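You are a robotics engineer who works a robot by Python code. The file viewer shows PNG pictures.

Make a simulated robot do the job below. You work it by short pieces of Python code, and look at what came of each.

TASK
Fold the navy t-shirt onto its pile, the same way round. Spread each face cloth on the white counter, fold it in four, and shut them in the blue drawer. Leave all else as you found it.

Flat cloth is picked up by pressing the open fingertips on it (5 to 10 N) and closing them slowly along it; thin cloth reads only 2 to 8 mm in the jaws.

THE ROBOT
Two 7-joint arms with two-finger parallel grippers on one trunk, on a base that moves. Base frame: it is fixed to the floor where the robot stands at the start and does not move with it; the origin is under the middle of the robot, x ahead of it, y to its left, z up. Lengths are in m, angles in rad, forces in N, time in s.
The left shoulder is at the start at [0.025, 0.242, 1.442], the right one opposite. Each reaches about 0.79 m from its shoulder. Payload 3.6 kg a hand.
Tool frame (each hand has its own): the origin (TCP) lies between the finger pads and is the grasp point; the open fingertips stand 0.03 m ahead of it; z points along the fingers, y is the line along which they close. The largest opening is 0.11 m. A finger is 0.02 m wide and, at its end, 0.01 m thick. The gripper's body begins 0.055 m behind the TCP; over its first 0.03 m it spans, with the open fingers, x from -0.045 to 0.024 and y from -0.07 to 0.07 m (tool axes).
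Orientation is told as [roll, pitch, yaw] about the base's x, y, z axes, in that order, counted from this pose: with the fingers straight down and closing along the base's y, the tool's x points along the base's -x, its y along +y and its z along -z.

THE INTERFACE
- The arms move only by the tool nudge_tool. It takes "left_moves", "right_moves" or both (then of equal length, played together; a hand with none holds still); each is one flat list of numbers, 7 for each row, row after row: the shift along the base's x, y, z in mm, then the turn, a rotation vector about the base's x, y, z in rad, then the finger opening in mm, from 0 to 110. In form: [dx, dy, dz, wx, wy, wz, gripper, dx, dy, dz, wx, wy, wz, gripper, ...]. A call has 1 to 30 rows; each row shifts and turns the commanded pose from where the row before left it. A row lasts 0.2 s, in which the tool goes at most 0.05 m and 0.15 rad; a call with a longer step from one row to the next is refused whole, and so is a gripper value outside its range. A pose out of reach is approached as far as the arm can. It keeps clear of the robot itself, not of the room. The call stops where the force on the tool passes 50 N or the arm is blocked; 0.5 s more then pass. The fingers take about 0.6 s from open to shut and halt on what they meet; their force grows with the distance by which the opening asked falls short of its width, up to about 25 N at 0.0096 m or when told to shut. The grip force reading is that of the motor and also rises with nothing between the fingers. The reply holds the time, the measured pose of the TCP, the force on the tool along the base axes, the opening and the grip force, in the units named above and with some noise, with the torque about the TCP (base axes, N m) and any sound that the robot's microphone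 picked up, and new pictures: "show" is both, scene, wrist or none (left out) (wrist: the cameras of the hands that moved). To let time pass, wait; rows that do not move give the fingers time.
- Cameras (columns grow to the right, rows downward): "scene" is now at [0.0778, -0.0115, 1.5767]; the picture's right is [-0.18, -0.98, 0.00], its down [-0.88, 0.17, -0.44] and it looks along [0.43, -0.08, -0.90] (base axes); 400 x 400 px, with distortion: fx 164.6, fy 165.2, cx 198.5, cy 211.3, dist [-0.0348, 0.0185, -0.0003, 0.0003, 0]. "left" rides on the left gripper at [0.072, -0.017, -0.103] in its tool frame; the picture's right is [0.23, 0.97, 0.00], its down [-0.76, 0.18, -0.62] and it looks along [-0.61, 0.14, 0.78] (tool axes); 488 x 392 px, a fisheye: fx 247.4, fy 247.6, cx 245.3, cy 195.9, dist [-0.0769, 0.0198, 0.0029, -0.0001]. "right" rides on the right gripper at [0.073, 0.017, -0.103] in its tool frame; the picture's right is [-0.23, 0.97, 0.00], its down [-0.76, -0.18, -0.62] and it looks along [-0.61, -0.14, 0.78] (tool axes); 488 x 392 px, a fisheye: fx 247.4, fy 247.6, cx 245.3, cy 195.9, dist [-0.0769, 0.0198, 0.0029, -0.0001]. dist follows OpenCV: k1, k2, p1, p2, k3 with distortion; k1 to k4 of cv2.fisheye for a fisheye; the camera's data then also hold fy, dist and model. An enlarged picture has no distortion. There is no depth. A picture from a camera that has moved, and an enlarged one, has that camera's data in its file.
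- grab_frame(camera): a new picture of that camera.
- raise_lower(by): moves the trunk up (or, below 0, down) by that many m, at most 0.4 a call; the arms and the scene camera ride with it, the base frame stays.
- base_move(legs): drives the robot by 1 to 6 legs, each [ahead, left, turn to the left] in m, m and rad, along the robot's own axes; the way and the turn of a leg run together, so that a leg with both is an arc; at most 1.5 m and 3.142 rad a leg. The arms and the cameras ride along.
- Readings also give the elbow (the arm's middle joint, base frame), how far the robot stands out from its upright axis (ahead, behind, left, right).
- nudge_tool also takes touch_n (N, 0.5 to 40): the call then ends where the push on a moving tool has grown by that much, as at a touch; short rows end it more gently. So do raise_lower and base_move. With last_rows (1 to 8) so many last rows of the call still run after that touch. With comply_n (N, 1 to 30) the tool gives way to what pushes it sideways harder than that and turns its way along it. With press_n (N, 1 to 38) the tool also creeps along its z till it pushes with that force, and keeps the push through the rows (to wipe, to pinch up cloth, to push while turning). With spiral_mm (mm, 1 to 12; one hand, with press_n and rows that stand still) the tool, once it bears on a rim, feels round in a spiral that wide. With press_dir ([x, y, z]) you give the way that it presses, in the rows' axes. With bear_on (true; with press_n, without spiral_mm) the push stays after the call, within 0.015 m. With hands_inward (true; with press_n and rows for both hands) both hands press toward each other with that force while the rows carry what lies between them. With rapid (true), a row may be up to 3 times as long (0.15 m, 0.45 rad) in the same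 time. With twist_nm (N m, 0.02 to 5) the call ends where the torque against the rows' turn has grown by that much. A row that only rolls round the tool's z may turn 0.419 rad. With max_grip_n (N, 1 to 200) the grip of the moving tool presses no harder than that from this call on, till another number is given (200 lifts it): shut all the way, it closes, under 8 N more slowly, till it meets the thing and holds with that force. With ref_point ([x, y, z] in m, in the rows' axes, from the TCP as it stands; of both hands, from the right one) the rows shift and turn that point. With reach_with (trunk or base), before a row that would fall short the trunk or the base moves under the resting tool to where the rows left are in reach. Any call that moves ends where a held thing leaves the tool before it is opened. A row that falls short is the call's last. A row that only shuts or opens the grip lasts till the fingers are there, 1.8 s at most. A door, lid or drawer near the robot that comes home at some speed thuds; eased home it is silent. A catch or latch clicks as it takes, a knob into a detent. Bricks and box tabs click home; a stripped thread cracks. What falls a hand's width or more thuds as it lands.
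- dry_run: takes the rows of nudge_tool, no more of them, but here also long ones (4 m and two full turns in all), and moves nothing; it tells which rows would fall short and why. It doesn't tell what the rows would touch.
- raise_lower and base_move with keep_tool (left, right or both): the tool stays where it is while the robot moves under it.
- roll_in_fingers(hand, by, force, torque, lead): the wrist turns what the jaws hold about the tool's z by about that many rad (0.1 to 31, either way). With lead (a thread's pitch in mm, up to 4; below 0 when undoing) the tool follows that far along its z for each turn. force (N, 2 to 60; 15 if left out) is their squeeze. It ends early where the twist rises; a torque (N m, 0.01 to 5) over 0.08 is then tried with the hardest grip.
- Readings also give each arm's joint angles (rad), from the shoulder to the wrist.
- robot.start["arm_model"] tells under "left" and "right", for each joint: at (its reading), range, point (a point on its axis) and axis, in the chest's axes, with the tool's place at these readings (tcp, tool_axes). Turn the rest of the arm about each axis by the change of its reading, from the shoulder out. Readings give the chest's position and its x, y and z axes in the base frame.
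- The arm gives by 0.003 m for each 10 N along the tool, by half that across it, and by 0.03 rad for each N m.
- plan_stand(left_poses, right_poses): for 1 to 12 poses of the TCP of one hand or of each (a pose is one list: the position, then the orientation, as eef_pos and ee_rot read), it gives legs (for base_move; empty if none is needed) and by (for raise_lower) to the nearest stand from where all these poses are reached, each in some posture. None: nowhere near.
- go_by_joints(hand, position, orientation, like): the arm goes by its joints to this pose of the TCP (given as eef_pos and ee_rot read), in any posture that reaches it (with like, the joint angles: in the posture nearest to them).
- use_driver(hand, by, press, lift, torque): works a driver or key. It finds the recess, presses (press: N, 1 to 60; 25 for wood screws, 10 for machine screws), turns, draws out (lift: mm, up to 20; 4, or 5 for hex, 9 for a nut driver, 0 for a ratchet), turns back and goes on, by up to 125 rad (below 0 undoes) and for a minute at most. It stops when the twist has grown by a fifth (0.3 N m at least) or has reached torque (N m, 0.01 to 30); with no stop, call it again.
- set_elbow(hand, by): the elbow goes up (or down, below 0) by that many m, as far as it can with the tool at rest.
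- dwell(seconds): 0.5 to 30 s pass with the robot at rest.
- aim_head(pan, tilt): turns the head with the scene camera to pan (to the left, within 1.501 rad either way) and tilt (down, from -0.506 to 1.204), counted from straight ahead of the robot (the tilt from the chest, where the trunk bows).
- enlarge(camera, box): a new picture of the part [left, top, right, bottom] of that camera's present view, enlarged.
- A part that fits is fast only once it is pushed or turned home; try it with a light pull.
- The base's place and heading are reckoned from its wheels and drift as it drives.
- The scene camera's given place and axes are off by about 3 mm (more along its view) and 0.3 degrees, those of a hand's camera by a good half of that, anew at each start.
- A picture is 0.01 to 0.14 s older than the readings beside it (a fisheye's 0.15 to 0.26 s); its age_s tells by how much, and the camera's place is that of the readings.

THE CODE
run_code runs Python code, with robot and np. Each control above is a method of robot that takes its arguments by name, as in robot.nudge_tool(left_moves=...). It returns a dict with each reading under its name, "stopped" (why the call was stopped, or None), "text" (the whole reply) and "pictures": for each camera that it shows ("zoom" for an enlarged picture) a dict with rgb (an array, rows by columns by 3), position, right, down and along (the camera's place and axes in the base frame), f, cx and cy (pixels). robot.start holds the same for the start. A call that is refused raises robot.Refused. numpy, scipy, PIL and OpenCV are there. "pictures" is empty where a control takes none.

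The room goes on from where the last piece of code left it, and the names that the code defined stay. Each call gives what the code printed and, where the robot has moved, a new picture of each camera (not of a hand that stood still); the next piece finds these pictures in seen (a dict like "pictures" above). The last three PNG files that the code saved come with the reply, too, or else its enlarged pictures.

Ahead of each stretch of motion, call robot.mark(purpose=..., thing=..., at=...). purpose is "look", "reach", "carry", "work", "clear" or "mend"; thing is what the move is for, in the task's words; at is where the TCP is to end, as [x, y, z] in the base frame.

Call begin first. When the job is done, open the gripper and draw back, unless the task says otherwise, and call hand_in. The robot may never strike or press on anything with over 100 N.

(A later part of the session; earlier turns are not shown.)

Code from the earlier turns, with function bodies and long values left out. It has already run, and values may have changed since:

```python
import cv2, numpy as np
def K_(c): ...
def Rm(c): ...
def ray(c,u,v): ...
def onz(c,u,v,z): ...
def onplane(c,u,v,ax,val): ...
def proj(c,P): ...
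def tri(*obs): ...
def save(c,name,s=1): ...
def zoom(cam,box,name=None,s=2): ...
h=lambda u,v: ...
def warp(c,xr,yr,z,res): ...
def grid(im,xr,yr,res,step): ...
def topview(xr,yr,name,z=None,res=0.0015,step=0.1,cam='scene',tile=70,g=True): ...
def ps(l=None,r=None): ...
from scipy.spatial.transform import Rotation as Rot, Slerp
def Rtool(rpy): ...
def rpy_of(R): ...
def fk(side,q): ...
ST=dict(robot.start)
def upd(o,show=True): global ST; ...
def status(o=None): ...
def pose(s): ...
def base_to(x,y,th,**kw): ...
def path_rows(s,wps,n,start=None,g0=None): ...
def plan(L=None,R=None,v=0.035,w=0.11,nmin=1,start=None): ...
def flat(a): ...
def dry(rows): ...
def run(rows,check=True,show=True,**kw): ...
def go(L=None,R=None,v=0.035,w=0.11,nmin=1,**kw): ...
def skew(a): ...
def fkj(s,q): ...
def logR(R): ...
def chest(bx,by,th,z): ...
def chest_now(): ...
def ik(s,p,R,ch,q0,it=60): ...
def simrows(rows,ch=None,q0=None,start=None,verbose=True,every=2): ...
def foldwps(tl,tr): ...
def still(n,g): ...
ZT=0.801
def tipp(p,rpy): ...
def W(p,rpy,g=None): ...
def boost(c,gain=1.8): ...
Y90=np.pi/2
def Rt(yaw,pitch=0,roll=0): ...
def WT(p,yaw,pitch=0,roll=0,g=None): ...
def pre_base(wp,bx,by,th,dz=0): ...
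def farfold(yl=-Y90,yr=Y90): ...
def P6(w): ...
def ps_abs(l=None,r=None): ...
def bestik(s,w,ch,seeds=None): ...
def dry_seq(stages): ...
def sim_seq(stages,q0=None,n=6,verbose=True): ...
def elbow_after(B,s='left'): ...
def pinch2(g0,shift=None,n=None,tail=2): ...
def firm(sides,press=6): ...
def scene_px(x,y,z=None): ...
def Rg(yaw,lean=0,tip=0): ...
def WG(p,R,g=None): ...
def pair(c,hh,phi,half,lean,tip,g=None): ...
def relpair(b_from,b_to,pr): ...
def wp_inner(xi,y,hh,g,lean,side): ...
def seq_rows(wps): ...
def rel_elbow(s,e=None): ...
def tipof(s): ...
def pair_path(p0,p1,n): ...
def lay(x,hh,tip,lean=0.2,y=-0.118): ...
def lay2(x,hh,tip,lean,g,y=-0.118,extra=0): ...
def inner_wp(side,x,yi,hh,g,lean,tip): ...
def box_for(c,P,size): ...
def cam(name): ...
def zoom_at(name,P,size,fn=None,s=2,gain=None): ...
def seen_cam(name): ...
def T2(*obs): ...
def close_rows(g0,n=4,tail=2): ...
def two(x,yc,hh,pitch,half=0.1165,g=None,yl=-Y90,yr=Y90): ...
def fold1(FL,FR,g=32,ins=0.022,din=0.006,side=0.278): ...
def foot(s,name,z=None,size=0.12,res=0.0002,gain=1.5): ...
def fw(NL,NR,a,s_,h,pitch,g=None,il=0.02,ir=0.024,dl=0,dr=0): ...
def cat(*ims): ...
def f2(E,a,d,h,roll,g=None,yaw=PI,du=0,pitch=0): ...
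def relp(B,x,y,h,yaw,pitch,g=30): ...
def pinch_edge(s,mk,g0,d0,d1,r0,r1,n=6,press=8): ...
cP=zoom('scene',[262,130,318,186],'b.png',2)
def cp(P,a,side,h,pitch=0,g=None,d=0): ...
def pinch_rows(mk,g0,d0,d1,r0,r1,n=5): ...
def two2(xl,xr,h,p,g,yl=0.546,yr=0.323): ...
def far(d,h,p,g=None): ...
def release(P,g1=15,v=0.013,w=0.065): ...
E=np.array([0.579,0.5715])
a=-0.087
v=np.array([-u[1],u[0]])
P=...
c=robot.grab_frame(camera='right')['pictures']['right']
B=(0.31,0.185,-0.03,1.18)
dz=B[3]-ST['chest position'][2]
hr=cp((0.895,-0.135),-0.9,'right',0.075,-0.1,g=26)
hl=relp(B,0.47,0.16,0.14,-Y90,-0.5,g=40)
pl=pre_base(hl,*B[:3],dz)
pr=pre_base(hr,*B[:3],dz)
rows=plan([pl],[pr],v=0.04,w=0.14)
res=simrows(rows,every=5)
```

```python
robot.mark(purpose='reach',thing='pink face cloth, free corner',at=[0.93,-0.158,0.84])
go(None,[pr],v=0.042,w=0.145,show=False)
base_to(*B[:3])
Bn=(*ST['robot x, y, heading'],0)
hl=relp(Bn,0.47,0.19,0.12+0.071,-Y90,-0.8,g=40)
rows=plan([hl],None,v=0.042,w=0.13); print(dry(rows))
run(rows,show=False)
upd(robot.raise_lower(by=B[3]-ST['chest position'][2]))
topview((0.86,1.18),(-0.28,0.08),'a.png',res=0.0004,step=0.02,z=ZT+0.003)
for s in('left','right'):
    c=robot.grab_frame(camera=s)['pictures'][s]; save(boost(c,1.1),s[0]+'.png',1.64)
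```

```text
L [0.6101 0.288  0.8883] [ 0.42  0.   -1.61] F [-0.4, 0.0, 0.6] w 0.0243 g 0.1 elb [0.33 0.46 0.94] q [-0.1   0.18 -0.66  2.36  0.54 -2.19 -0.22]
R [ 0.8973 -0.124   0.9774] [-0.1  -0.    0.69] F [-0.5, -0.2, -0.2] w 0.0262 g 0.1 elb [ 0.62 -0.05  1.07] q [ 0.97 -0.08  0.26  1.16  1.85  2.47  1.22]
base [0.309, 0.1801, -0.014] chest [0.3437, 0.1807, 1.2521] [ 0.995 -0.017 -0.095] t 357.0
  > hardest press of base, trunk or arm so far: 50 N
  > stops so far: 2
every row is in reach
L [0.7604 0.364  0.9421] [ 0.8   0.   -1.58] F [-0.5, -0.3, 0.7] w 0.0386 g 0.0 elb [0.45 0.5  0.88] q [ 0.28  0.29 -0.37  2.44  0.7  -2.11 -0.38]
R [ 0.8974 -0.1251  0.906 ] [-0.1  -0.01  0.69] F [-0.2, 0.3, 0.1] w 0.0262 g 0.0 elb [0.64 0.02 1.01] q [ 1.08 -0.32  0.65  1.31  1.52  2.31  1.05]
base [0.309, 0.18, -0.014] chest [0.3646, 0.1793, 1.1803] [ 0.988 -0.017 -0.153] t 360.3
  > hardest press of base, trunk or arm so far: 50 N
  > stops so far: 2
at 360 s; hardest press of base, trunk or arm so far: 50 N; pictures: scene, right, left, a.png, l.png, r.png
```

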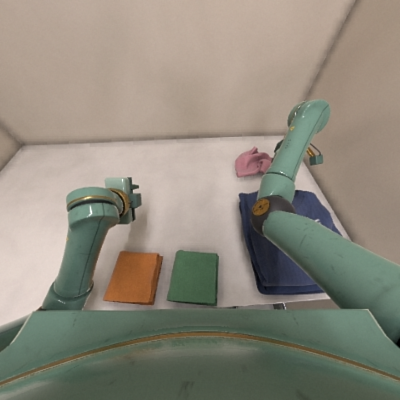

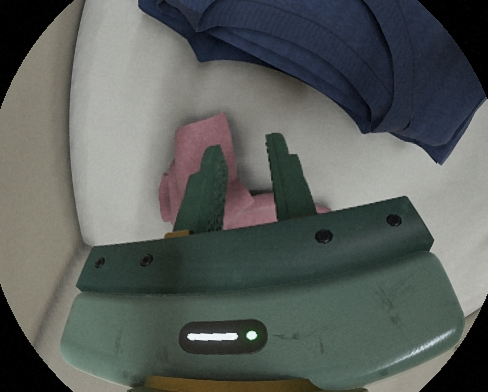

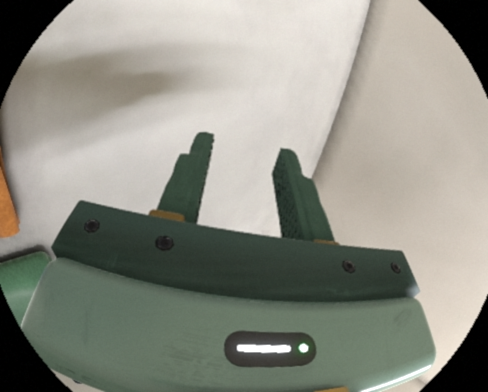

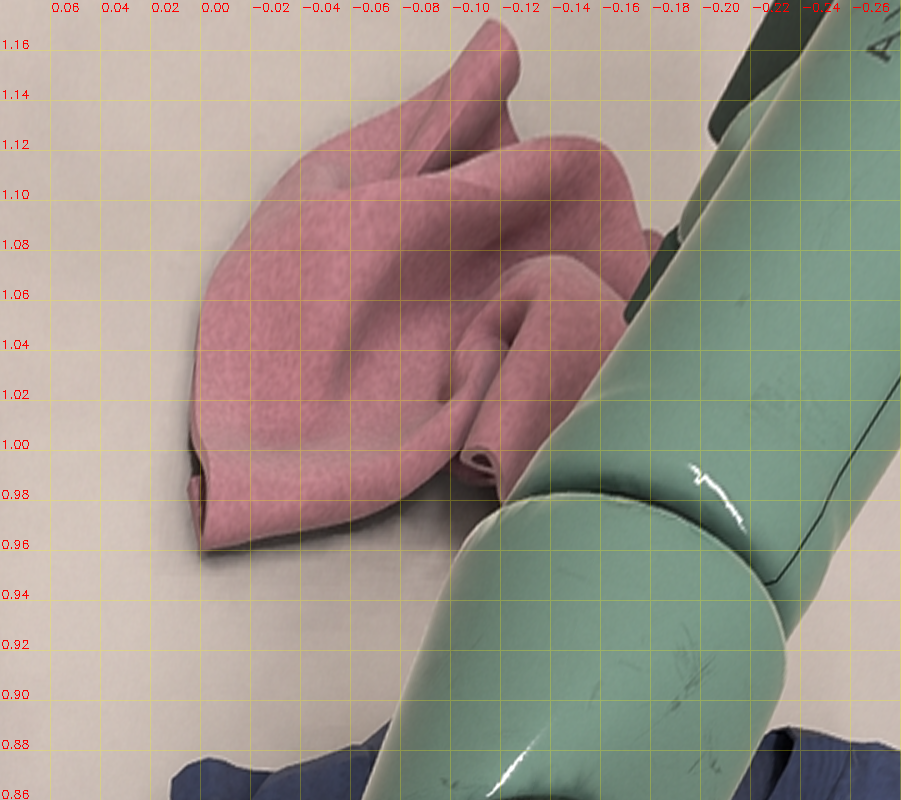

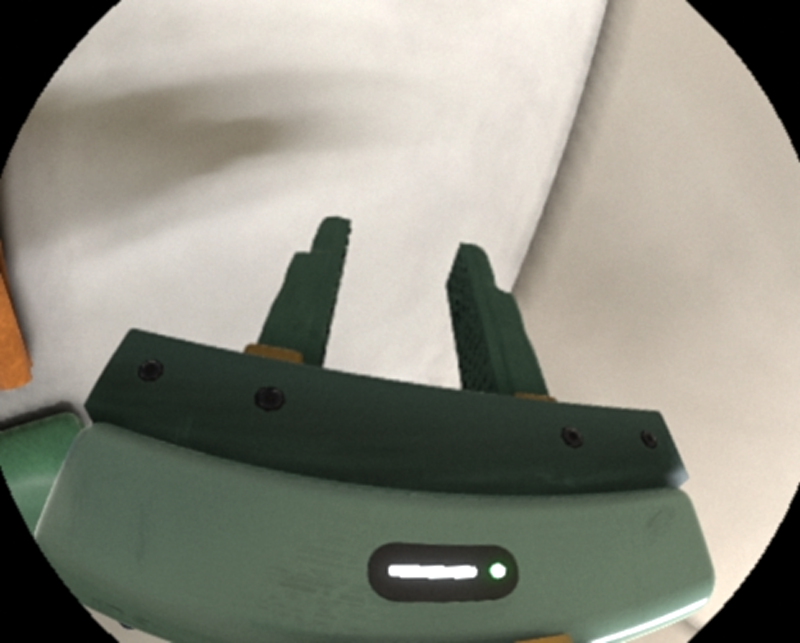

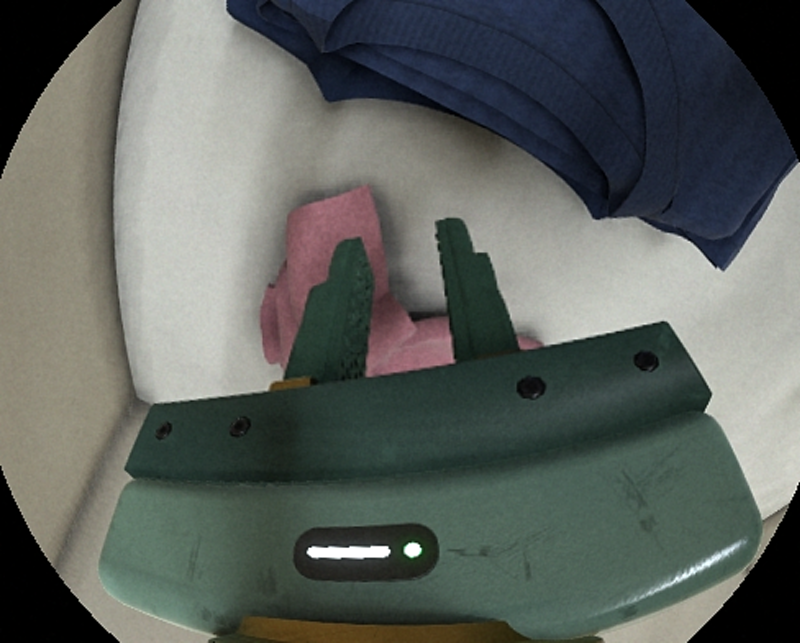

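```python
cr=robot.grab_frame(camera='right')['pictures']['right']
print('corner',T2((cP,594,607,2),(cr,368,186,1.64)))
print('B fold',T2((cP,673,535,2),(cr,289,209,1.64)))
print('loop',T2((cP,428,450,2),(cr,414,328,1.64)))
topview((0.87,1.03),(-0.24,-0.08),'a.png',res=0.0002,step=0.02,z=ZT+0.003,cam='right',tile=0)
save(boost(zoom('right',[140,90,290,240]),1.4),'b.png',1.64)
```

```text
corner (array([ 0.9097, -0.1496,  0.8078]), [0.0003, 0.0003])
B fold (array([ 0.937 , -0.1832,  0.8178]), [0.0006, 0.0006])
loop (array([ 0.9648, -0.0919,  0.8335]), [0.0007, 0.0007])
at 360 s; hardest press of base, trunk or arm so far: 50 N; pictures: a.png, b.png
```

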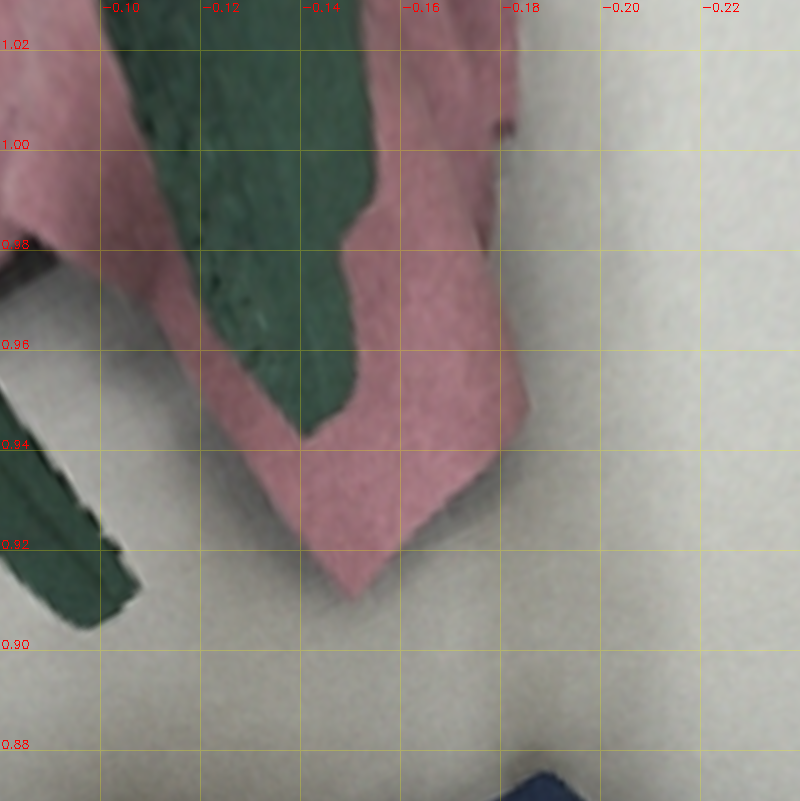

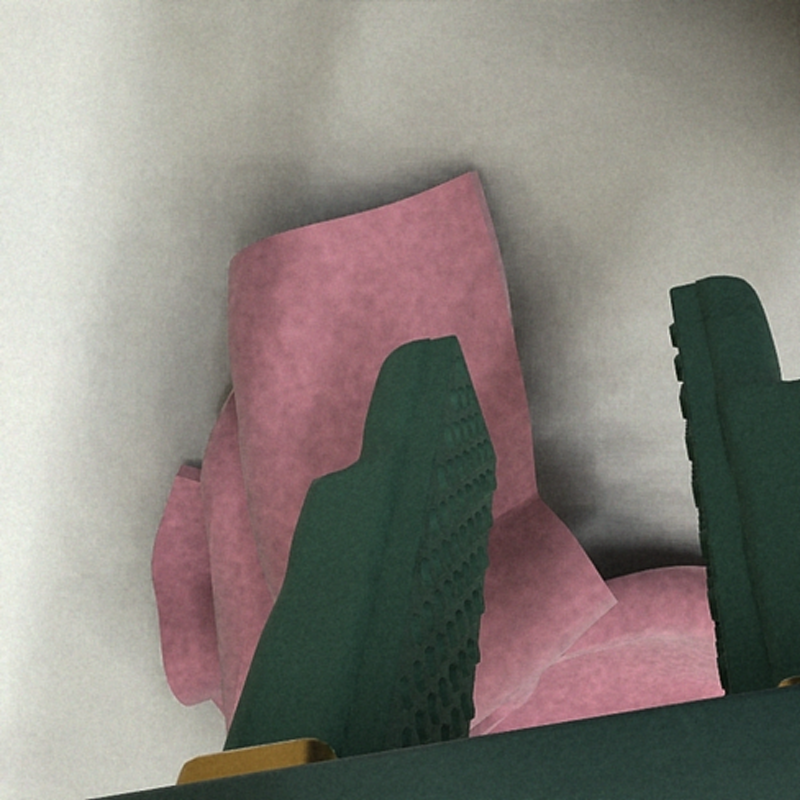

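```python
aP=-0.98; PP=np.array([0.9105,-0.150])+0.0145*np.array([0.83,0.56])
go(None,[cp(PP,aP,'right',0.016,-0.09,28,0.010)],v=0.02)
save(foot('right',None,z=ZT+0.007,gain=1.3),'a.png'); print(rel_elbow('right'))
```

```text
L [0.7604 0.3633 0.9408] [ 0.8   0.   -1.58] F [-0.6, -0.3, 0.5] w 0.0386 g 0.2 elb [0.45 0.5  0.88] q [ 0.28  0.29 -0.37  2.44  0.7  -2.11 -0.38]
R [ 0.9266 -0.1475  0.8455] [-0.09  0.    0.59] F [-0.1, -0.4, 0.0] w 0.0262 g 0.1 elb [ 0.65 -0.03  1.01] q [ 1.1  -0.17  0.65  0.96  1.8   2.02  1.45]
base [0.3091, 0.18, -0.014] chest [0.3655, 0.1793, 1.1798] [ 0.988 -0.017 -0.154] t 361.5
  > right joints allow a turn about the tool's z of: [1.571, -4.887]
  > hardest press of base, trunk or arm so far: 50 N
  > stops so far: 2
[ 0.307  -0.2054 -0.1189]
at 361 s; hardest press of base, trunk or arm so far: 50 N; pictures: scene, right, a.png
```

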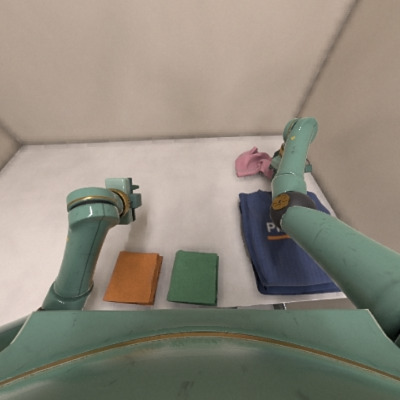

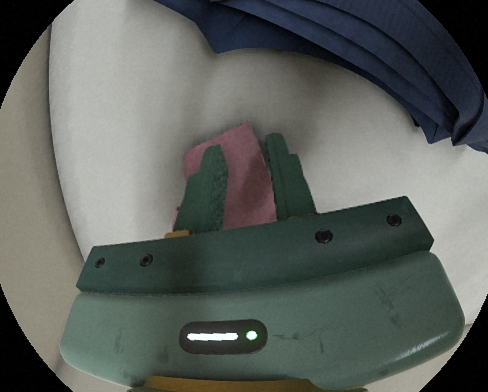

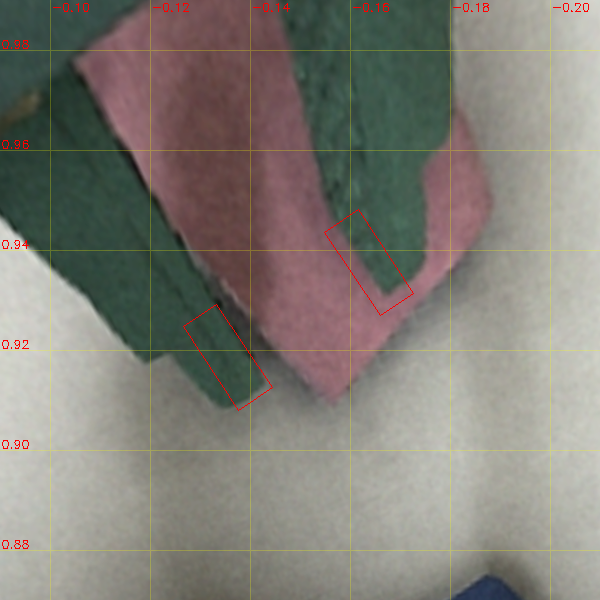

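```python
robot.mark(purpose='reach',thing='pink face cloth, pinch corner',at=[0.932,-0.156,0.831])
uP=np.array([np.cos(aP),np.sin(aP)])
a_=still(7,28); a_[0,2]=-7; a_[0,:2]=1.5*uP+1.0*np.array([0.83,0.56])
run({'right':a_},check=False,press_n=7,show=False)
print(ST['right_force'],ST['right_wrist_torque'],tipof('right')[2]-ZT)
save(foot('right',None,z=ZT+0.004,gain=1.3),'b.png')
run({'right':pinch_rows(lambda d,p,g:cp(PP,aP,'right',0,p,g,d),27,0.011,0.019,-0.09,-0.14)},check=False,press_n=7,show=False); firm(['right']); status()
save(boost(zoom('right',[160,70,340,250]),1.6),'a.png',1.64)
```

```text
[-0.6, 0.8, 6.6] [-0.02, -0.13, 0.03] -0.0015674978297847142
L [0.7599 0.3638 0.941 ] [ 0.8  -0.   -1.58] F [-0.4, -0.4, 0.7] w 0.0386 g 0.0 elb [0.45 0.5  0.88] q [ 0.27  0.29 -0.38  2.44  0.7  -2.11 -0.38]
R [ 0.9331 -0.1536  0.8291] [-0.14  0.    0.59] F [-1.6, 1.1, 7.6] w 0.0041 g 24.6 elb [ 0.65 -0.03  1.01] q [ 1.1  -0.16  0.66  0.9   1.85  1.88  1.54]
base [0.3091, 0.18, -0.014] chest [0.3647, 0.1799, 1.1798] [ 0.988 -0.017 -0.153] t 364.6
at 365 s; hardest press of base, trunk or arm so far: 50 N; pictures: scene, right, b.png, a.png
```

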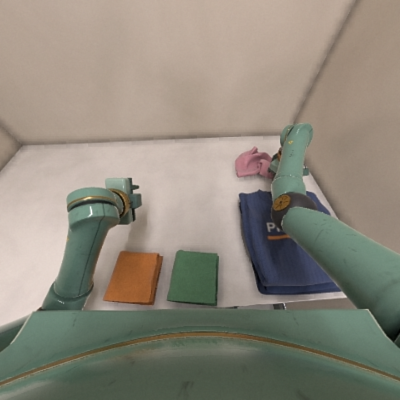

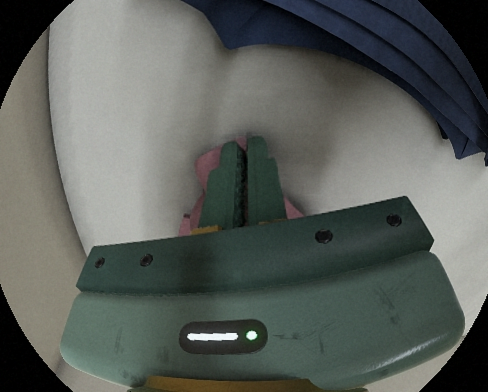

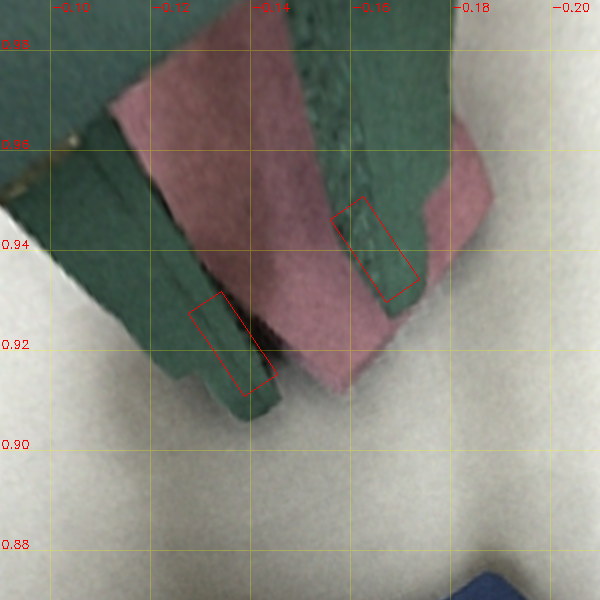

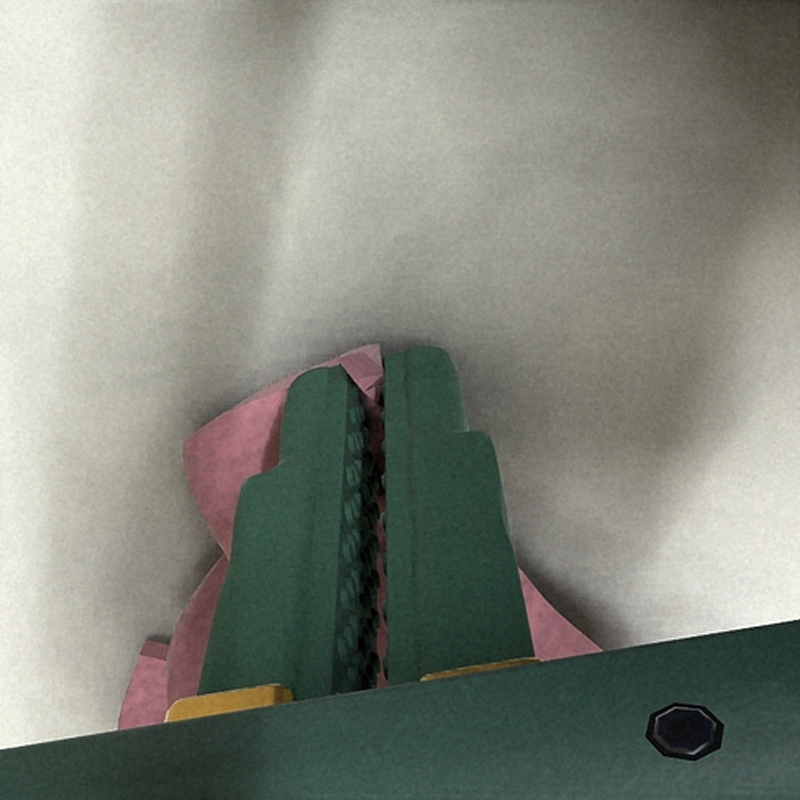

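```python
P=[cp((0.945,-0.135),-0.8,'right',0.07,-0.25,0),cp((0.95,-0.05),-0.35,'right',0.2,-0.65,0),cp((0.92,0.06),0.0,'right',0.305,-0.9,0)]
rows=plan(None,P,v=0.03,w=0.11); print(len(rows['right']),dry(rows)); _=simrows(rows,every=4)
robot.mark(purpose='carry',thing='pink face cloth',at=[0.9,0.06,1.22])
run(rows,show=False)
upd(robot.raise_lower(by=1.28-ST['chest position'][2]))
cs=zoom('scene',[150,60,310,220],'a.png',2)
for s in('left','right'):
    c=robot.grab_frame(camera=s)['pictures'][s]; save(boost(c,1.1),s[0]+'.png',1.64)
```

```text
13 every row is in reach
r 0 [ 0.94 -0.15  0.85] err 0.000 q [ 1.1  -0.18  0.64  0.96  1.83  1.92  1.48] elb [ 0.65 -0.03  1.01]
r 4 [ 0.94 -0.1   0.96] err 0.000 q [ 1.03 -0.37  0.45  1.41  1.72  2.05  1.06] elb [0.63 0.04 1.01]
r 8 [ 0.93 -0.02  1.05] err 0.000 q [ 0.93 -0.37  0.1   1.72  1.85  2.16  0.84] elb [0.61 0.04 0.99]
r 12 [0.9  0.06 1.12] err 0.000 q [ 0.93 -0.37 -0.14  1.92  1.92  2.3   0.73] elb [0.61 0.05 0.99]
L [0.7613 0.3634 1.04  ] [ 0.8   0.   -1.58] F [-0.3, -0.3, 0.6] w 0.0386 g 0.0 elb [0.45 0.5  0.99] q [ 0.28  0.31 -0.39  2.34  0.72 -2.06 -0.38]
R [0.8972 0.0599 1.2212] [-0.9   0.    1.57] F [-0.2, -0.4, -0.9] w 0.0038 g 24.9 elb [0.58 0.06 1.1 ] q [ 0.88 -0.41 -0.07  1.81  2.    2.14  0.79]
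base [0.3091, 0.18, -0.014] chest [0.3386, 0.18, 1.2793] [ 0.997 -0.017 -0.078] t 369.5
  > hardest press of base, trunk or arm so far: 50 N
  > stops so far: 2
at 370 s; hardest press of base, trunk or arm so far: 50 N; pictures: scene, right, left, a.png, l.png, r.png
```

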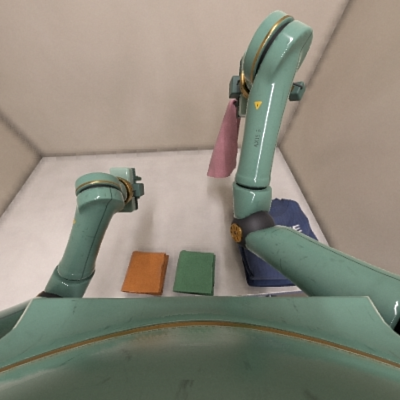

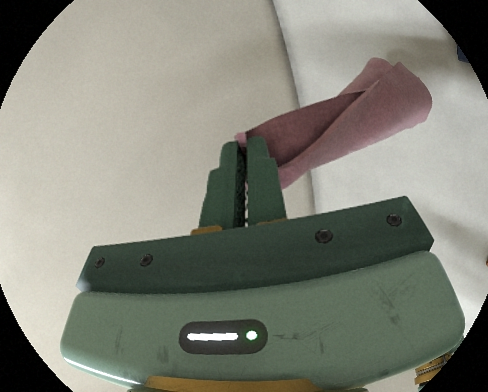

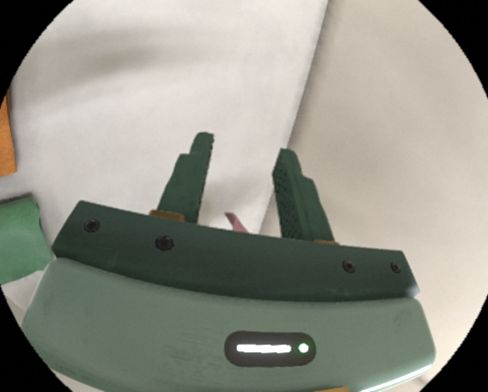

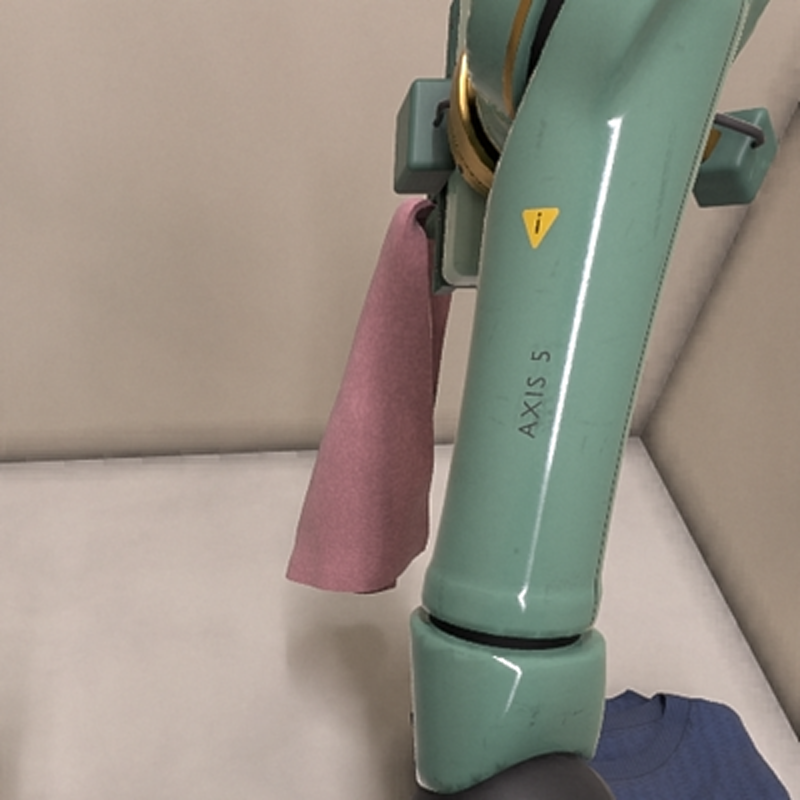

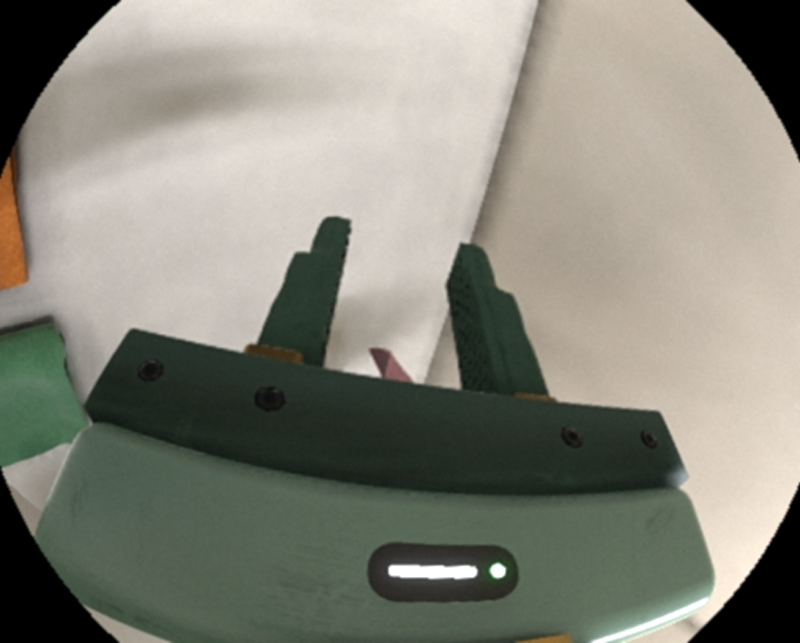

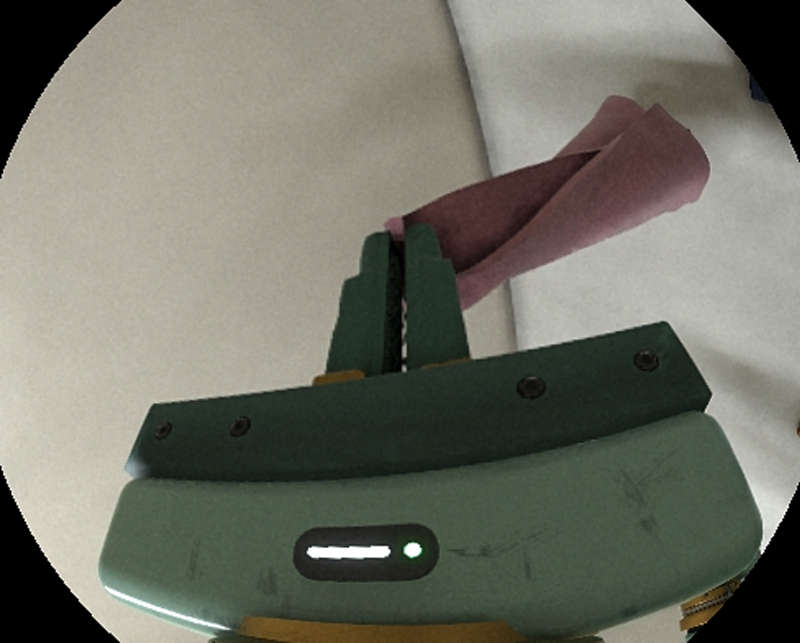

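```python
zs=zoom('scene',[190,90,286,186],'a.png',2)
zr=zoom('right',[330,40,450,160]); save(boost(zr,1.5),'r.png',1.64)
zr2=zoom('right',[210,60,390,240]); save(boost(zr2,1.7),'b.png',1.64)
```

```text
at 374 s; hardest press of base, trunk or arm so far: 50 N; pictures: a.png, r.png, b.png
```

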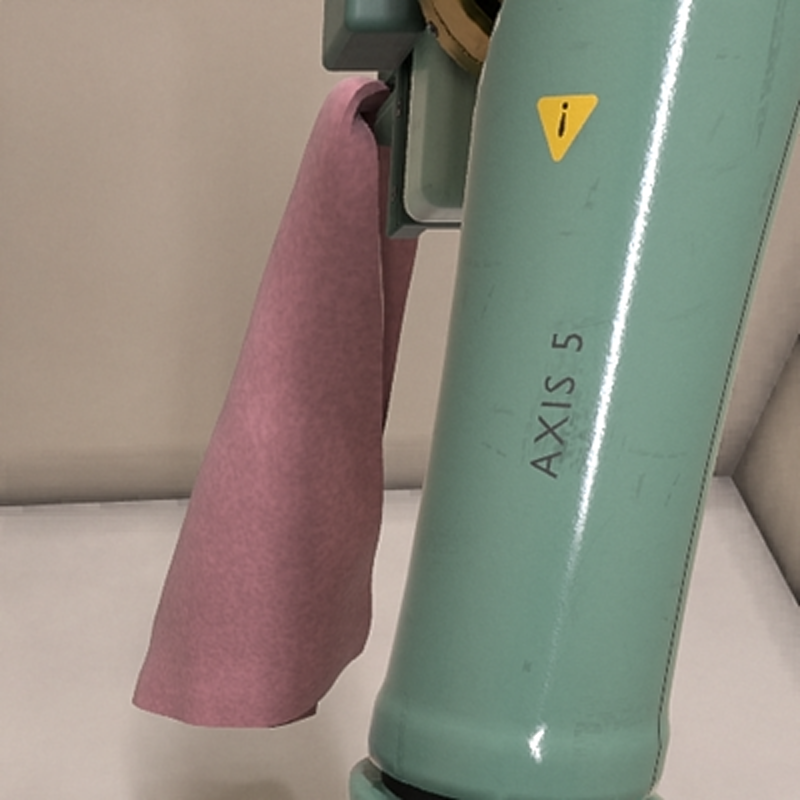

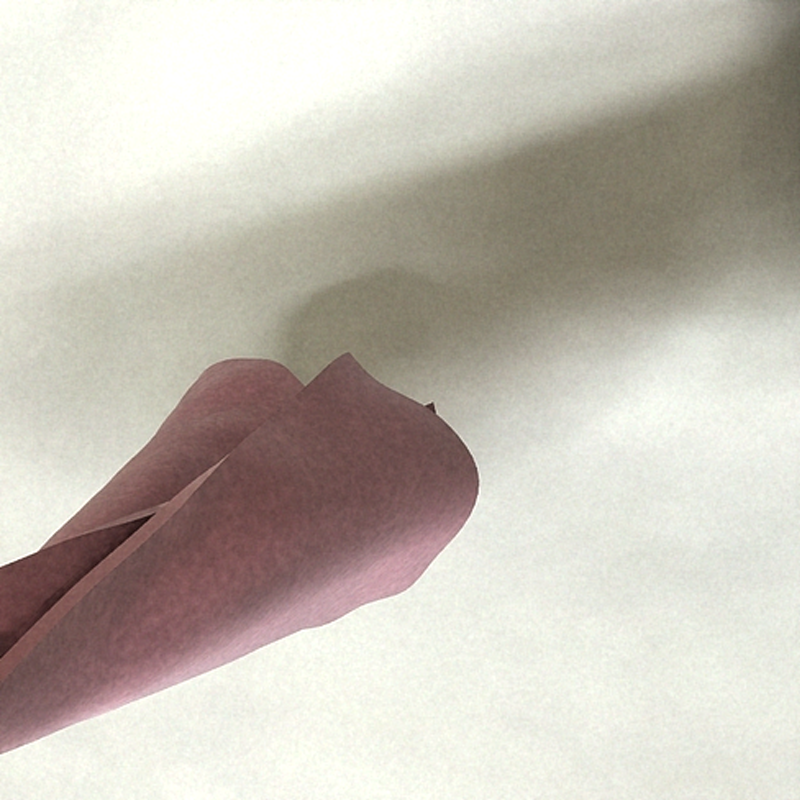

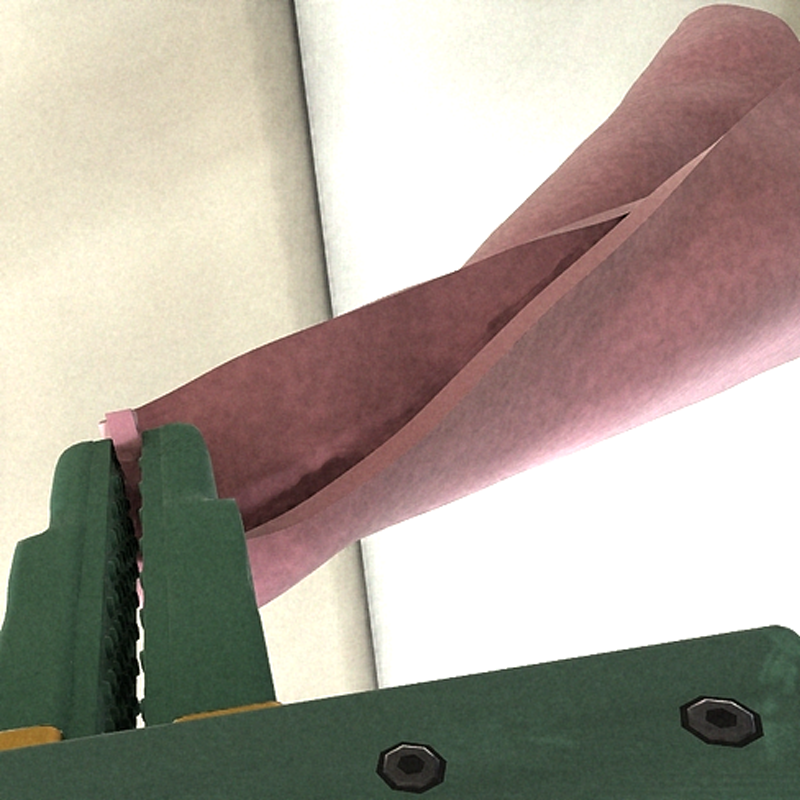

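```python
cl=robot.grab_frame(camera='left')['pictures']['left']
print('CA',T2((zs,362,655,2),(zr,348,352,1.64)))
print('tip?',T2((zs,316,714,2),(zr,434,404,1.64)))
print('bottom',T2((zs,133,703,2),(cl,371,349,1.64)), T2((zs,316,714,2),(cl,371,349,1.64)),T2((zr,434,404,1.64),(cl,371,349,1.64)))
print('left lobe',T2((zs,133,703,2),(zr,412,590,1.64)))
print(tipof('right'))
# epipolar check along hem A
for uv in[(381,260),(383,400),(380,500),(372,600)]:
    best=min([(T2((zs,*uv,2),(c_,u_,v_,1.64))[1][0],tuple(T2((zs,*uv,2),(c_,u_,v_,1.64))[0])) for c_,pl_ in((zr2,[(250,535),(340,490),(430,410),(520,320),(630,220),(720,140)]),(zr,[(230,455),(300,390),(348,352)])) for p0,p1 in zip(pl_[:-1],pl_[1:]) for u_,v_ in np.linspace(p0,p1,8)])
    print(uv,best[0],np.array(best[1]))
```

```text
CA (array([0.8941, 0.0355, 0.9847]), [0.0011, 0.0011])
tip? (array([0.8744, 0.0556, 0.9666]), [0.0019, 0.0019])
bottom (array([0.9362, 0.1359, 0.9038]), [0.0083, 0.0083]) (array([1.0273, 0.0171, 0.8175]), [0.0027, 0.0027]) (array([0.9242, 0.0932, 0.8714]), [0.0334, 0.0334])
left lobe (array([0.8724, 0.1281, 0.9635]), [0.0175, 0.0175])
[0.9207 0.0599 1.2026]
(381, 260) 0.0005 [0.8929 0.0634 1.1676]
(383, 400) 0.0007 [0.8915 0.052  1.1145]
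(380, 500) 0.0005 [0.8917 0.0455 1.0711]
(372, 600) 0.0005 [0.8938 0.0385 1.018 ]
at 376 s; hardest press of base, trunk or arm so far: 50 N; pictures: none, as the robot has not moved
```

```python
def Rz(t): return Rot.from_euler('z',t).as_matrix()
def Rx(t): return Rot.from_euler('x',t).as_matrix()
def Ry(t): return Rot.from_euler('y',t).as_matrix()
Bn=(*ST['robot x, y, heading'],ST['chest position'][2])
tip0=tipof('right'); CA0=np.array([0.8941,0.0355,0.9847])-tip0
for (x,y,z) in[(0.78,0.12,1.28),(0.74,0.14,1.28),(0.74,0.14,1.36),(0.78,0.12,1.36)]:
  for az,pit in((1.6,-0.9),(1.9,-0.9),(2.2,-0.9),(2.2,-1.1)):
    B=(*Bn[:3],z)
    wr=[WG((0.92+(x-0.92)*t,0.06+(y-0.06)*t,0.405),Rz(az*t)@Rt(Y90,-0.9+(pit+0.9)*t),0) for t in(0.33,0.66,1)]
    t_=dry_seq([(B,None,w) for w in wr]); 
    res=sim_seq([(B,None,w) for w in wr],verbose=False)
    print(x,y,z,az,pit,t_[:110].replace('\n',' '),np.round(res['right'],2))
```

```text
0.78 0.12 1.28 1.6 -0.9 right hand would fall short: row 3 (row 3: joint 5, 6 at its end (1 is at the shoulder); short by 0.021 m and  [ 0.92 -0.13 -0.01  1.75  2.83  2.83 -0.44]
0.78 0.12 1.28 1.9 -0.9 right hand would fall short: row 3 (row 3: joint 5, 6 at its end (1 is at the shoulder); short by 0.033 m and  [ 1.04 -0.16 -0.    1.43  2.83  2.83 -0.76]
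0.78 0.12 1.28 2.2 -0.9 right hand would fall short: row 2, 3 (row 2: joint 5, 6 at its end (1 is at the shoulder); short by 0.004 m a [ 1.71 -0.12 -0.07  0.06  2.83  2.83 -1.5 ]
0.78 0.12 1.28 2.2 -1.1 right hand would fall short: row 2, 3 (row 2: joint 5, 6 at its end (1 is at the shoulder); short by 0.003 m a [ 1.65 -0.1   0.1   0.06  2.83  2.83 -1.48]
0.74 0.14 1.28 1.6 -0.9 right hand would fall short: row 3 (row 3: joint 5, 6 at its end (1 is at the shoulder); short by 0.033 m and  [ 0.82 -0.16 -0.08  1.95  2.83  2.83 -0.32]
0.74 0.14 1.28 1.9 -0.9 right hand would fall short: row 3 (row 3: joint 5, 6 at its end (1 is at the shoulder); short by 0.05 m and 0 [ 0.89 -0.2  -0.08  1.71  2.83  2.83 -0.6 ]
0.74 0.14 1.28 2.2 -0.9 right hand would fall short: row 2, 3 (row 2: joint 5, 6 at its end (1 is at the shoulder); short by 0.008 m a [ 1.26 -0.22 -0.04  0.92  2.83  2.83 -1.1 ]
0.74 0.14 1.28 2.2 -1.1 right hand would fall short: row 2, 3 (row 2: joint 5, 6 at its end (1 is at the shoulder); short by 0.006 m a [ 1.64 -0.16  0.11  0.06  2.83  2.83 -1.45]
0.74 0.14 1.36 1.6 -0.9 right hand would fall short: row 3 (row 3: joint 5, 6 at its end (1 is at the shoulder); short by 0.01 m and 0 [ 0.65 -0.13 -0.05  1.87  2.83  2.83 -0.51]
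0.74 0.14 1.36 1.9 -0.9 right hand would fall short: row 3 (row 3: joint 5, 6 at its end (1 is at the shoulder); short by 0.03 m and 0 [ 0.74 -0.15 -0.07  1.63  2.83  2.83 -0.78]
0.74 0.14 1.36 2.2 -0.9 right hand would fall short: row 3 (row 3: joint 5, 6 at its end (1 is at the shoulder); short by 0.047 m and  [ 0.96 -0.16 -0.11  1.16  2.83  2.83 -1.14]
0.74 0.14 1.36 2.2 -1.1 right hand would fall short: row 3 (row 3: joint 5, 6 at its end (1 is at the shoulder); short by 0.045 m and  [ 1.45 -0.13  0.03  0.06  2.83  2.83 -1.6 ]
0.78 0.12 1.36 1.6 -0.9 right hand would fall short: row 3 (row 3: joint 5, 6 at its end (1 is at the shoulder); short by 0.005 m and  [ 0.76 -0.1   0.02  1.68  2.83  2.83 -0.62]
0.78 0.12 1.36 1.9 -0.9 right hand would fall short: row 3 (row 3: joint 5, 6 at its end (1 is at the shoulder); short by 0.02 m and 0 [ 0.89 -0.11 -0.01  1.36  2.83  2.83 -0.92]
0.78 0.12 1.36 2.2 -0.9 right hand would fall short: row 3 (row 3: joint 5, 6 at its end (1 is at the shoulder); short by 0.031 m and  [ 1.53 -0.1  -0.14  0.06  2.83  2.83 -1.63]
0.78 0.12 1.36 2.2 -1.1 right hand would fall short: row 3 (row 3: joint 5, 6 at its end (1 is at the shoulder); short by 0.03 m and 0 [ 1.47 -0.07  0.03  0.06  2.83  2.83 -1.62]
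at 376 s; hardest press of base, trunk or arm so far: 50 N; pictures: scene
```

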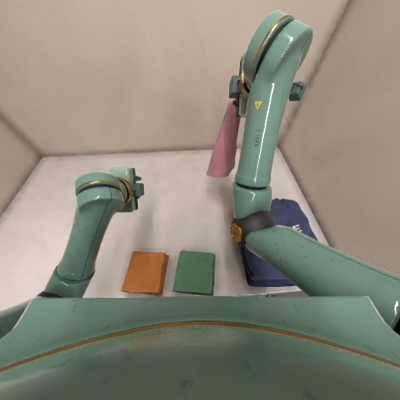

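```python
RNG={s:np.array(robot.start['arm_model'][s]['range']) for s in('left','right')}
rng=np.random.default_rng(0)
def sols(s,w,B,n=60):
    cp_,cR=chest(*B); out=[]
    for i in range(n):
        q0=rng.uniform(RNG[s][:,0]*0.9,RNG[s][:,1]*0.9)
        q,e,pts=ik(s,np.array(w[0]),w[1],(cp_,cR),q0,150)
        if e<0.002: out.append((q,pts[3]))
    return out
for z in(1.28,1.36):
    B=(*Bn[:3],z); w=WG((0.76,0.14,0.405),Rz(2.0)@Rt(Y90,-0.9),0)
    S=sols('right',w,B); print(z,len(S))
    for q,e in sorted(S,key=lambda t:(np.sign(t[0][5]),t[1][2]))[::max(1,len(S)//10)]: print('  ',np.round(q,2),np.round(e,2))
```

```text
1.28 22
   [ 1.12  0.11 -0.31  1.47  2.83 -2.82 -1.17] [ 0.63 -0.09  1.15]
   [ 1.17  0.24 -0.49  1.46  2.67 -2.44 -1.49] [ 0.64 -0.13  1.16]
   [ 2.19  0.47 -2.24  1.46 -2.82 -1.36 -2.82] [ 0.61 -0.19  1.41]
   [ 1.14  0.17 -0.39  1.47 -2.58  2.62 -0.36] [ 0.64 -0.11  1.15]
   [ 1.18  0.27 -0.52  1.47 -2.29  2.39 -0.2 ] [ 0.64 -0.13  1.17]
   [ 1.25  0.36 -0.68  1.47 -2.03  2.18 -0.09] [ 0.64 -0.16  1.18]
   [ 1.43  0.51 -1.02  1.47 -1.61  1.86 -0.02] [ 0.63 -0.2   1.23]
   [ 1.57  0.56 -1.24  1.47 -1.4   1.71 -0.03] [ 0.63 -0.21  1.27]
   [ 1.65  0.58 -1.38  1.47 -1.27  1.63 -0.05] [ 0.63 -0.21  1.29]
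   [ 1.86  0.59 -1.69  1.47 -0.98  1.49 -0.14] [ 0.62 -0.22  1.33]
   [ 2.28  0.4  -2.39  1.47 -0.29  1.36 -0.56] [ 0.6  -0.17  1.43]
1.36 21
   [ 0.92  0.07 -0.26  1.41  2.66 -2.83 -1.37] [ 0.6  -0.08  1.18]
   [ 1.2   0.46 -0.94  1.41  2.56 -1.88 -2.09] [ 0.61 -0.18  1.26]
   [ 1.57  0.57 -1.56  1.41  2.83 -1.49 -2.47] [ 0.62 -0.21  1.35]
   [ 0.97  0.19 -0.42  1.41 -2.57  2.49 -0.45] [ 0.6  -0.11  1.2 ]
   [ 1.08  0.36 -0.71  1.41 -2.08  2.11 -0.22] [ 0.61 -0.16  1.23]
   [ 1.19  0.45 -0.93  1.41 -1.81  1.9  -0.15] [ 0.61 -0.18  1.26]
   [ 1.25  0.49 -1.04  1.41 -1.69  1.81 -0.14] [ 0.61 -0.19  1.27]
   [ 1.42  0.55 -1.33  1.41 -1.39  1.61 -0.14] [ 0.61 -0.21  1.31]
   [ 1.49  0.56 -1.44  1.41 -1.28  1.55 -0.16] [ 0.61 -0.21  1.33]
   [ 1.56  0.57 -1.55  1.41 -1.18  1.49 -0.19] [ 0.62 -0.21  1.35]
   [ 2.11  0.3  -2.53  1.41 -0.14  1.28 -0.75] [ 0.61 -0.14  1.49]
at 376 s; hardest press of base, trunk or arm so far: 50 N; pictures: none, as the robot has not moved
```

```python
def WR(p,R,g=None): return (np.array(p,float)-0.03*R[:,2],R,g)
for yaw in(0.0,-0.35):
  for (x,y) in((0.89,0.15),(0.88,0.10)):
    wr=[WT((0.92+(x-0.92)*t,0.06+(y-0.06)*t,0.405),Y90+(yaw-Y90)*t,-0.9,g=0) for t in(0.5,1)]
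    wl0=WR((0.76,y+0.10,0.99),Rz(-0.1)@Rt(-0.2,-1.3),30)
    wl1=WR((x-0.05,y+0.03,0.985),Rz(0.2)@Rt(0,-1.4),30)
    wl2=WR((x+0.0,y+0.04,0.985),Rz(0.35)@Rt(0,-1.4),30)
    st=[(Bn,wl0,wr[0]),(Bn,wl0,wr[1]),(Bn,wl1,wr[1]),(Bn,wl2,wr[1])]
    print(yaw,x,y,dry_seq(st)[:300].replace('\n',' '))
_=sim_seq(st)
```

```text
0.0 0.89 0.15 every row is in reach
0.0 0.88 0.1 left hand would fall short: row 3, 4 (row 3: the arm would meet the robot's body; short by 0.012 m and 0.052 rad; another posture of the arm reaches the last pose; with reach_with the robot looks for a place from which the rows are in reach)
-0.35 0.89 0.15 every row is in reach
-0.35 0.88 0.1 left hand would fall short: row 3, 4 (row 3: the arm would meet the other arm; short by 0.032 m and 0.122 rad; another posture of the arm reaches the last pose; with reach_with the robot looks for a place from which the rows are in reach)
l 0 err 0.000 q [-0.18 -0.16 -0.6   2.06 -0.63 -0.84  0.57] elb [0.3  0.36 0.98] rel elb [-0.01  0.18 -0.3 ] rel wr [ 0.23  0.04 -0.21]
l 1 err 0.000 q [-0.18 -0.16 -0.6   2.06 -0.63 -0.84  0.57] elb [0.3  0.36 0.98] rel elb [-0.01  0.18 -0.3 ] rel wr [ 0.23  0.04 -0.21]
l 2 err 0.000 q [ 0.19 -0.37 -0.72  1.42 -1.12 -1.19  1.57] elb [0.41 0.29 1.  ] rel elb [ 0.09  0.11 -0.27] rel wr [ 0.3  -0.09 -0.23]
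l 3 err 0.000 q [ 0.49 -0.37 -0.79  1.11 -0.88 -1.48  1.85] elb [0.49 0.29 1.03] rel elb [ 0.17  0.11 -0.24] rel wr [ 0.36 -0.11 -0.23]
r 0 err 0.000 q [ 0.87 -0.37 -0.19  1.86  1.95  2.25  1.78] elb [0.58 0.05 1.1 ] rel elb [ 0.26 -0.12 -0.16] rel wr [ 0.39 -0.09  0.09]
r 1 err 0.000 q [ 0.84 -0.37 -0.27  1.91  1.87  2.34  2.74] elb [0.57 0.06 1.09] rel elb [ 0.25 -0.12 -0.17] rel wr [ 0.37 -0.07  0.09]
r 2 err 0.000 q [ 0.84 -0.37 -0.27  1.91  1.87  2.34  2.74] elb [0.57 0.06 1.09] rel elb [ 0.25 -0.12 -0.17] rel wr [ 0.37 -0.07  0.09]
r 3 err 0.000 q [ 0.84 -0.37 -0.27  1.91  1.87  2.34  2.74] elb [0.57 0.06 1.09] rel elb [ 0.25 -0.12 -0.17] rel wr [ 0.37 -0.07  0.09]
at 376 s; hardest press of base, trunk or arm so far: 50 N; pictures: scene
```

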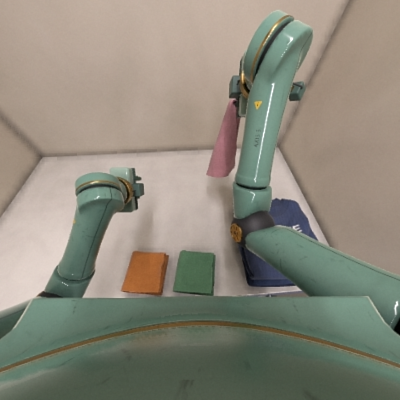

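```python
wr=[WT((0.88,0.17,0.408),-0.25,-0.9,g=0)]
wl=[WR((0.755,0.27,0.99),Rz(-0.05)@Rt(-0.1,-1.35),30)]
rows=plan(wl,wr,v=0.03,w=0.11); print(len(rows['left']),dry(rows)); _=simrows(rows,every=8)
robot.mark(purpose='reach',thing='pink face cloth, second corner',at=[0.83,0.2,0.99])
run(rows)
for s in('left','right'):
    c=robot.grab_frame(camera=s)['pictures'][s]; save(boost(c,1.2),s[0]+'.png',1.64)
zs=zoom('scene',[130,80,260,210],'a.png',2)
```

```text
17 every row is in reach
l 0 [0.76 0.36 1.04] err 0.000 q [ 0.26  0.31 -0.38  2.34  0.69 -2.02 -0.36] elb [0.45 0.5  0.99]
l 8 [0.74 0.31 1.02] err 0.000 q [-0.04  0.18 -0.41  2.35  0.15 -1.33 -0.01] elb [0.35 0.47 0.97]
l 16 [0.73 0.27 1.  ] err 0.000 q [-0.33 -0.18 -0.4   2.18 -0.53 -0.61  0.42] elb [0.27 0.36 0.99]
r 0 [0.9  0.06 1.22] err 0.000 q [ 0.89 -0.37 -0.11  1.81  2.01  2.17  0.88] elb [0.59 0.05 1.1 ]
r 8 [0.88 0.12 1.22] err 0.000 q [ 0.89 -0.37 -0.3   1.8   1.95  2.26  1.91] elb [0.58 0.06 1.1 ]
r 16 [0.86 0.17 1.23] err 0.000 q [ 0.92 -0.37 -0.47  1.76  1.91  2.35  2.88] elb [0.59 0.06 1.11]
L [0.7255 0.2719 0.9983] [ 0.4  -1.33 -0.47] F [0.0, -0.5, 1.2] w 0.0297 g 0.0 elb [0.28 0.39 0.98] q [-0.26 -0.05 -0.48  2.18 -0.58 -0.74  0.65]
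R [0.8564 0.1702 1.228 ] [ 0.3  -0.86 -0.39] F [0.0, 0.1, -1.1] w 0.0038 g 24.9 elb [0.59 0.05 1.11] q [ 0.93 -0.35 -0.49  1.76  1.92  2.37  2.9 ]
base [0.3091, 0.18, -0.014] chest [0.3382, 0.1802, 1.2801] [ 0.997 -0.017 -0.077] t 379.9
  > left joints allow a turn about the tool's z of: [6.283, 0.0]
  > right joints allow a turn about the tool's z of: [0.0, -6.283]
  > hardest press of base, trunk or arm so far: 50 N
  > stops so far: 2
at 381 s; hardest press of base, trunk or arm so far: 50 N; pictures: scene, right, left, l.png, r.png, a.png
```

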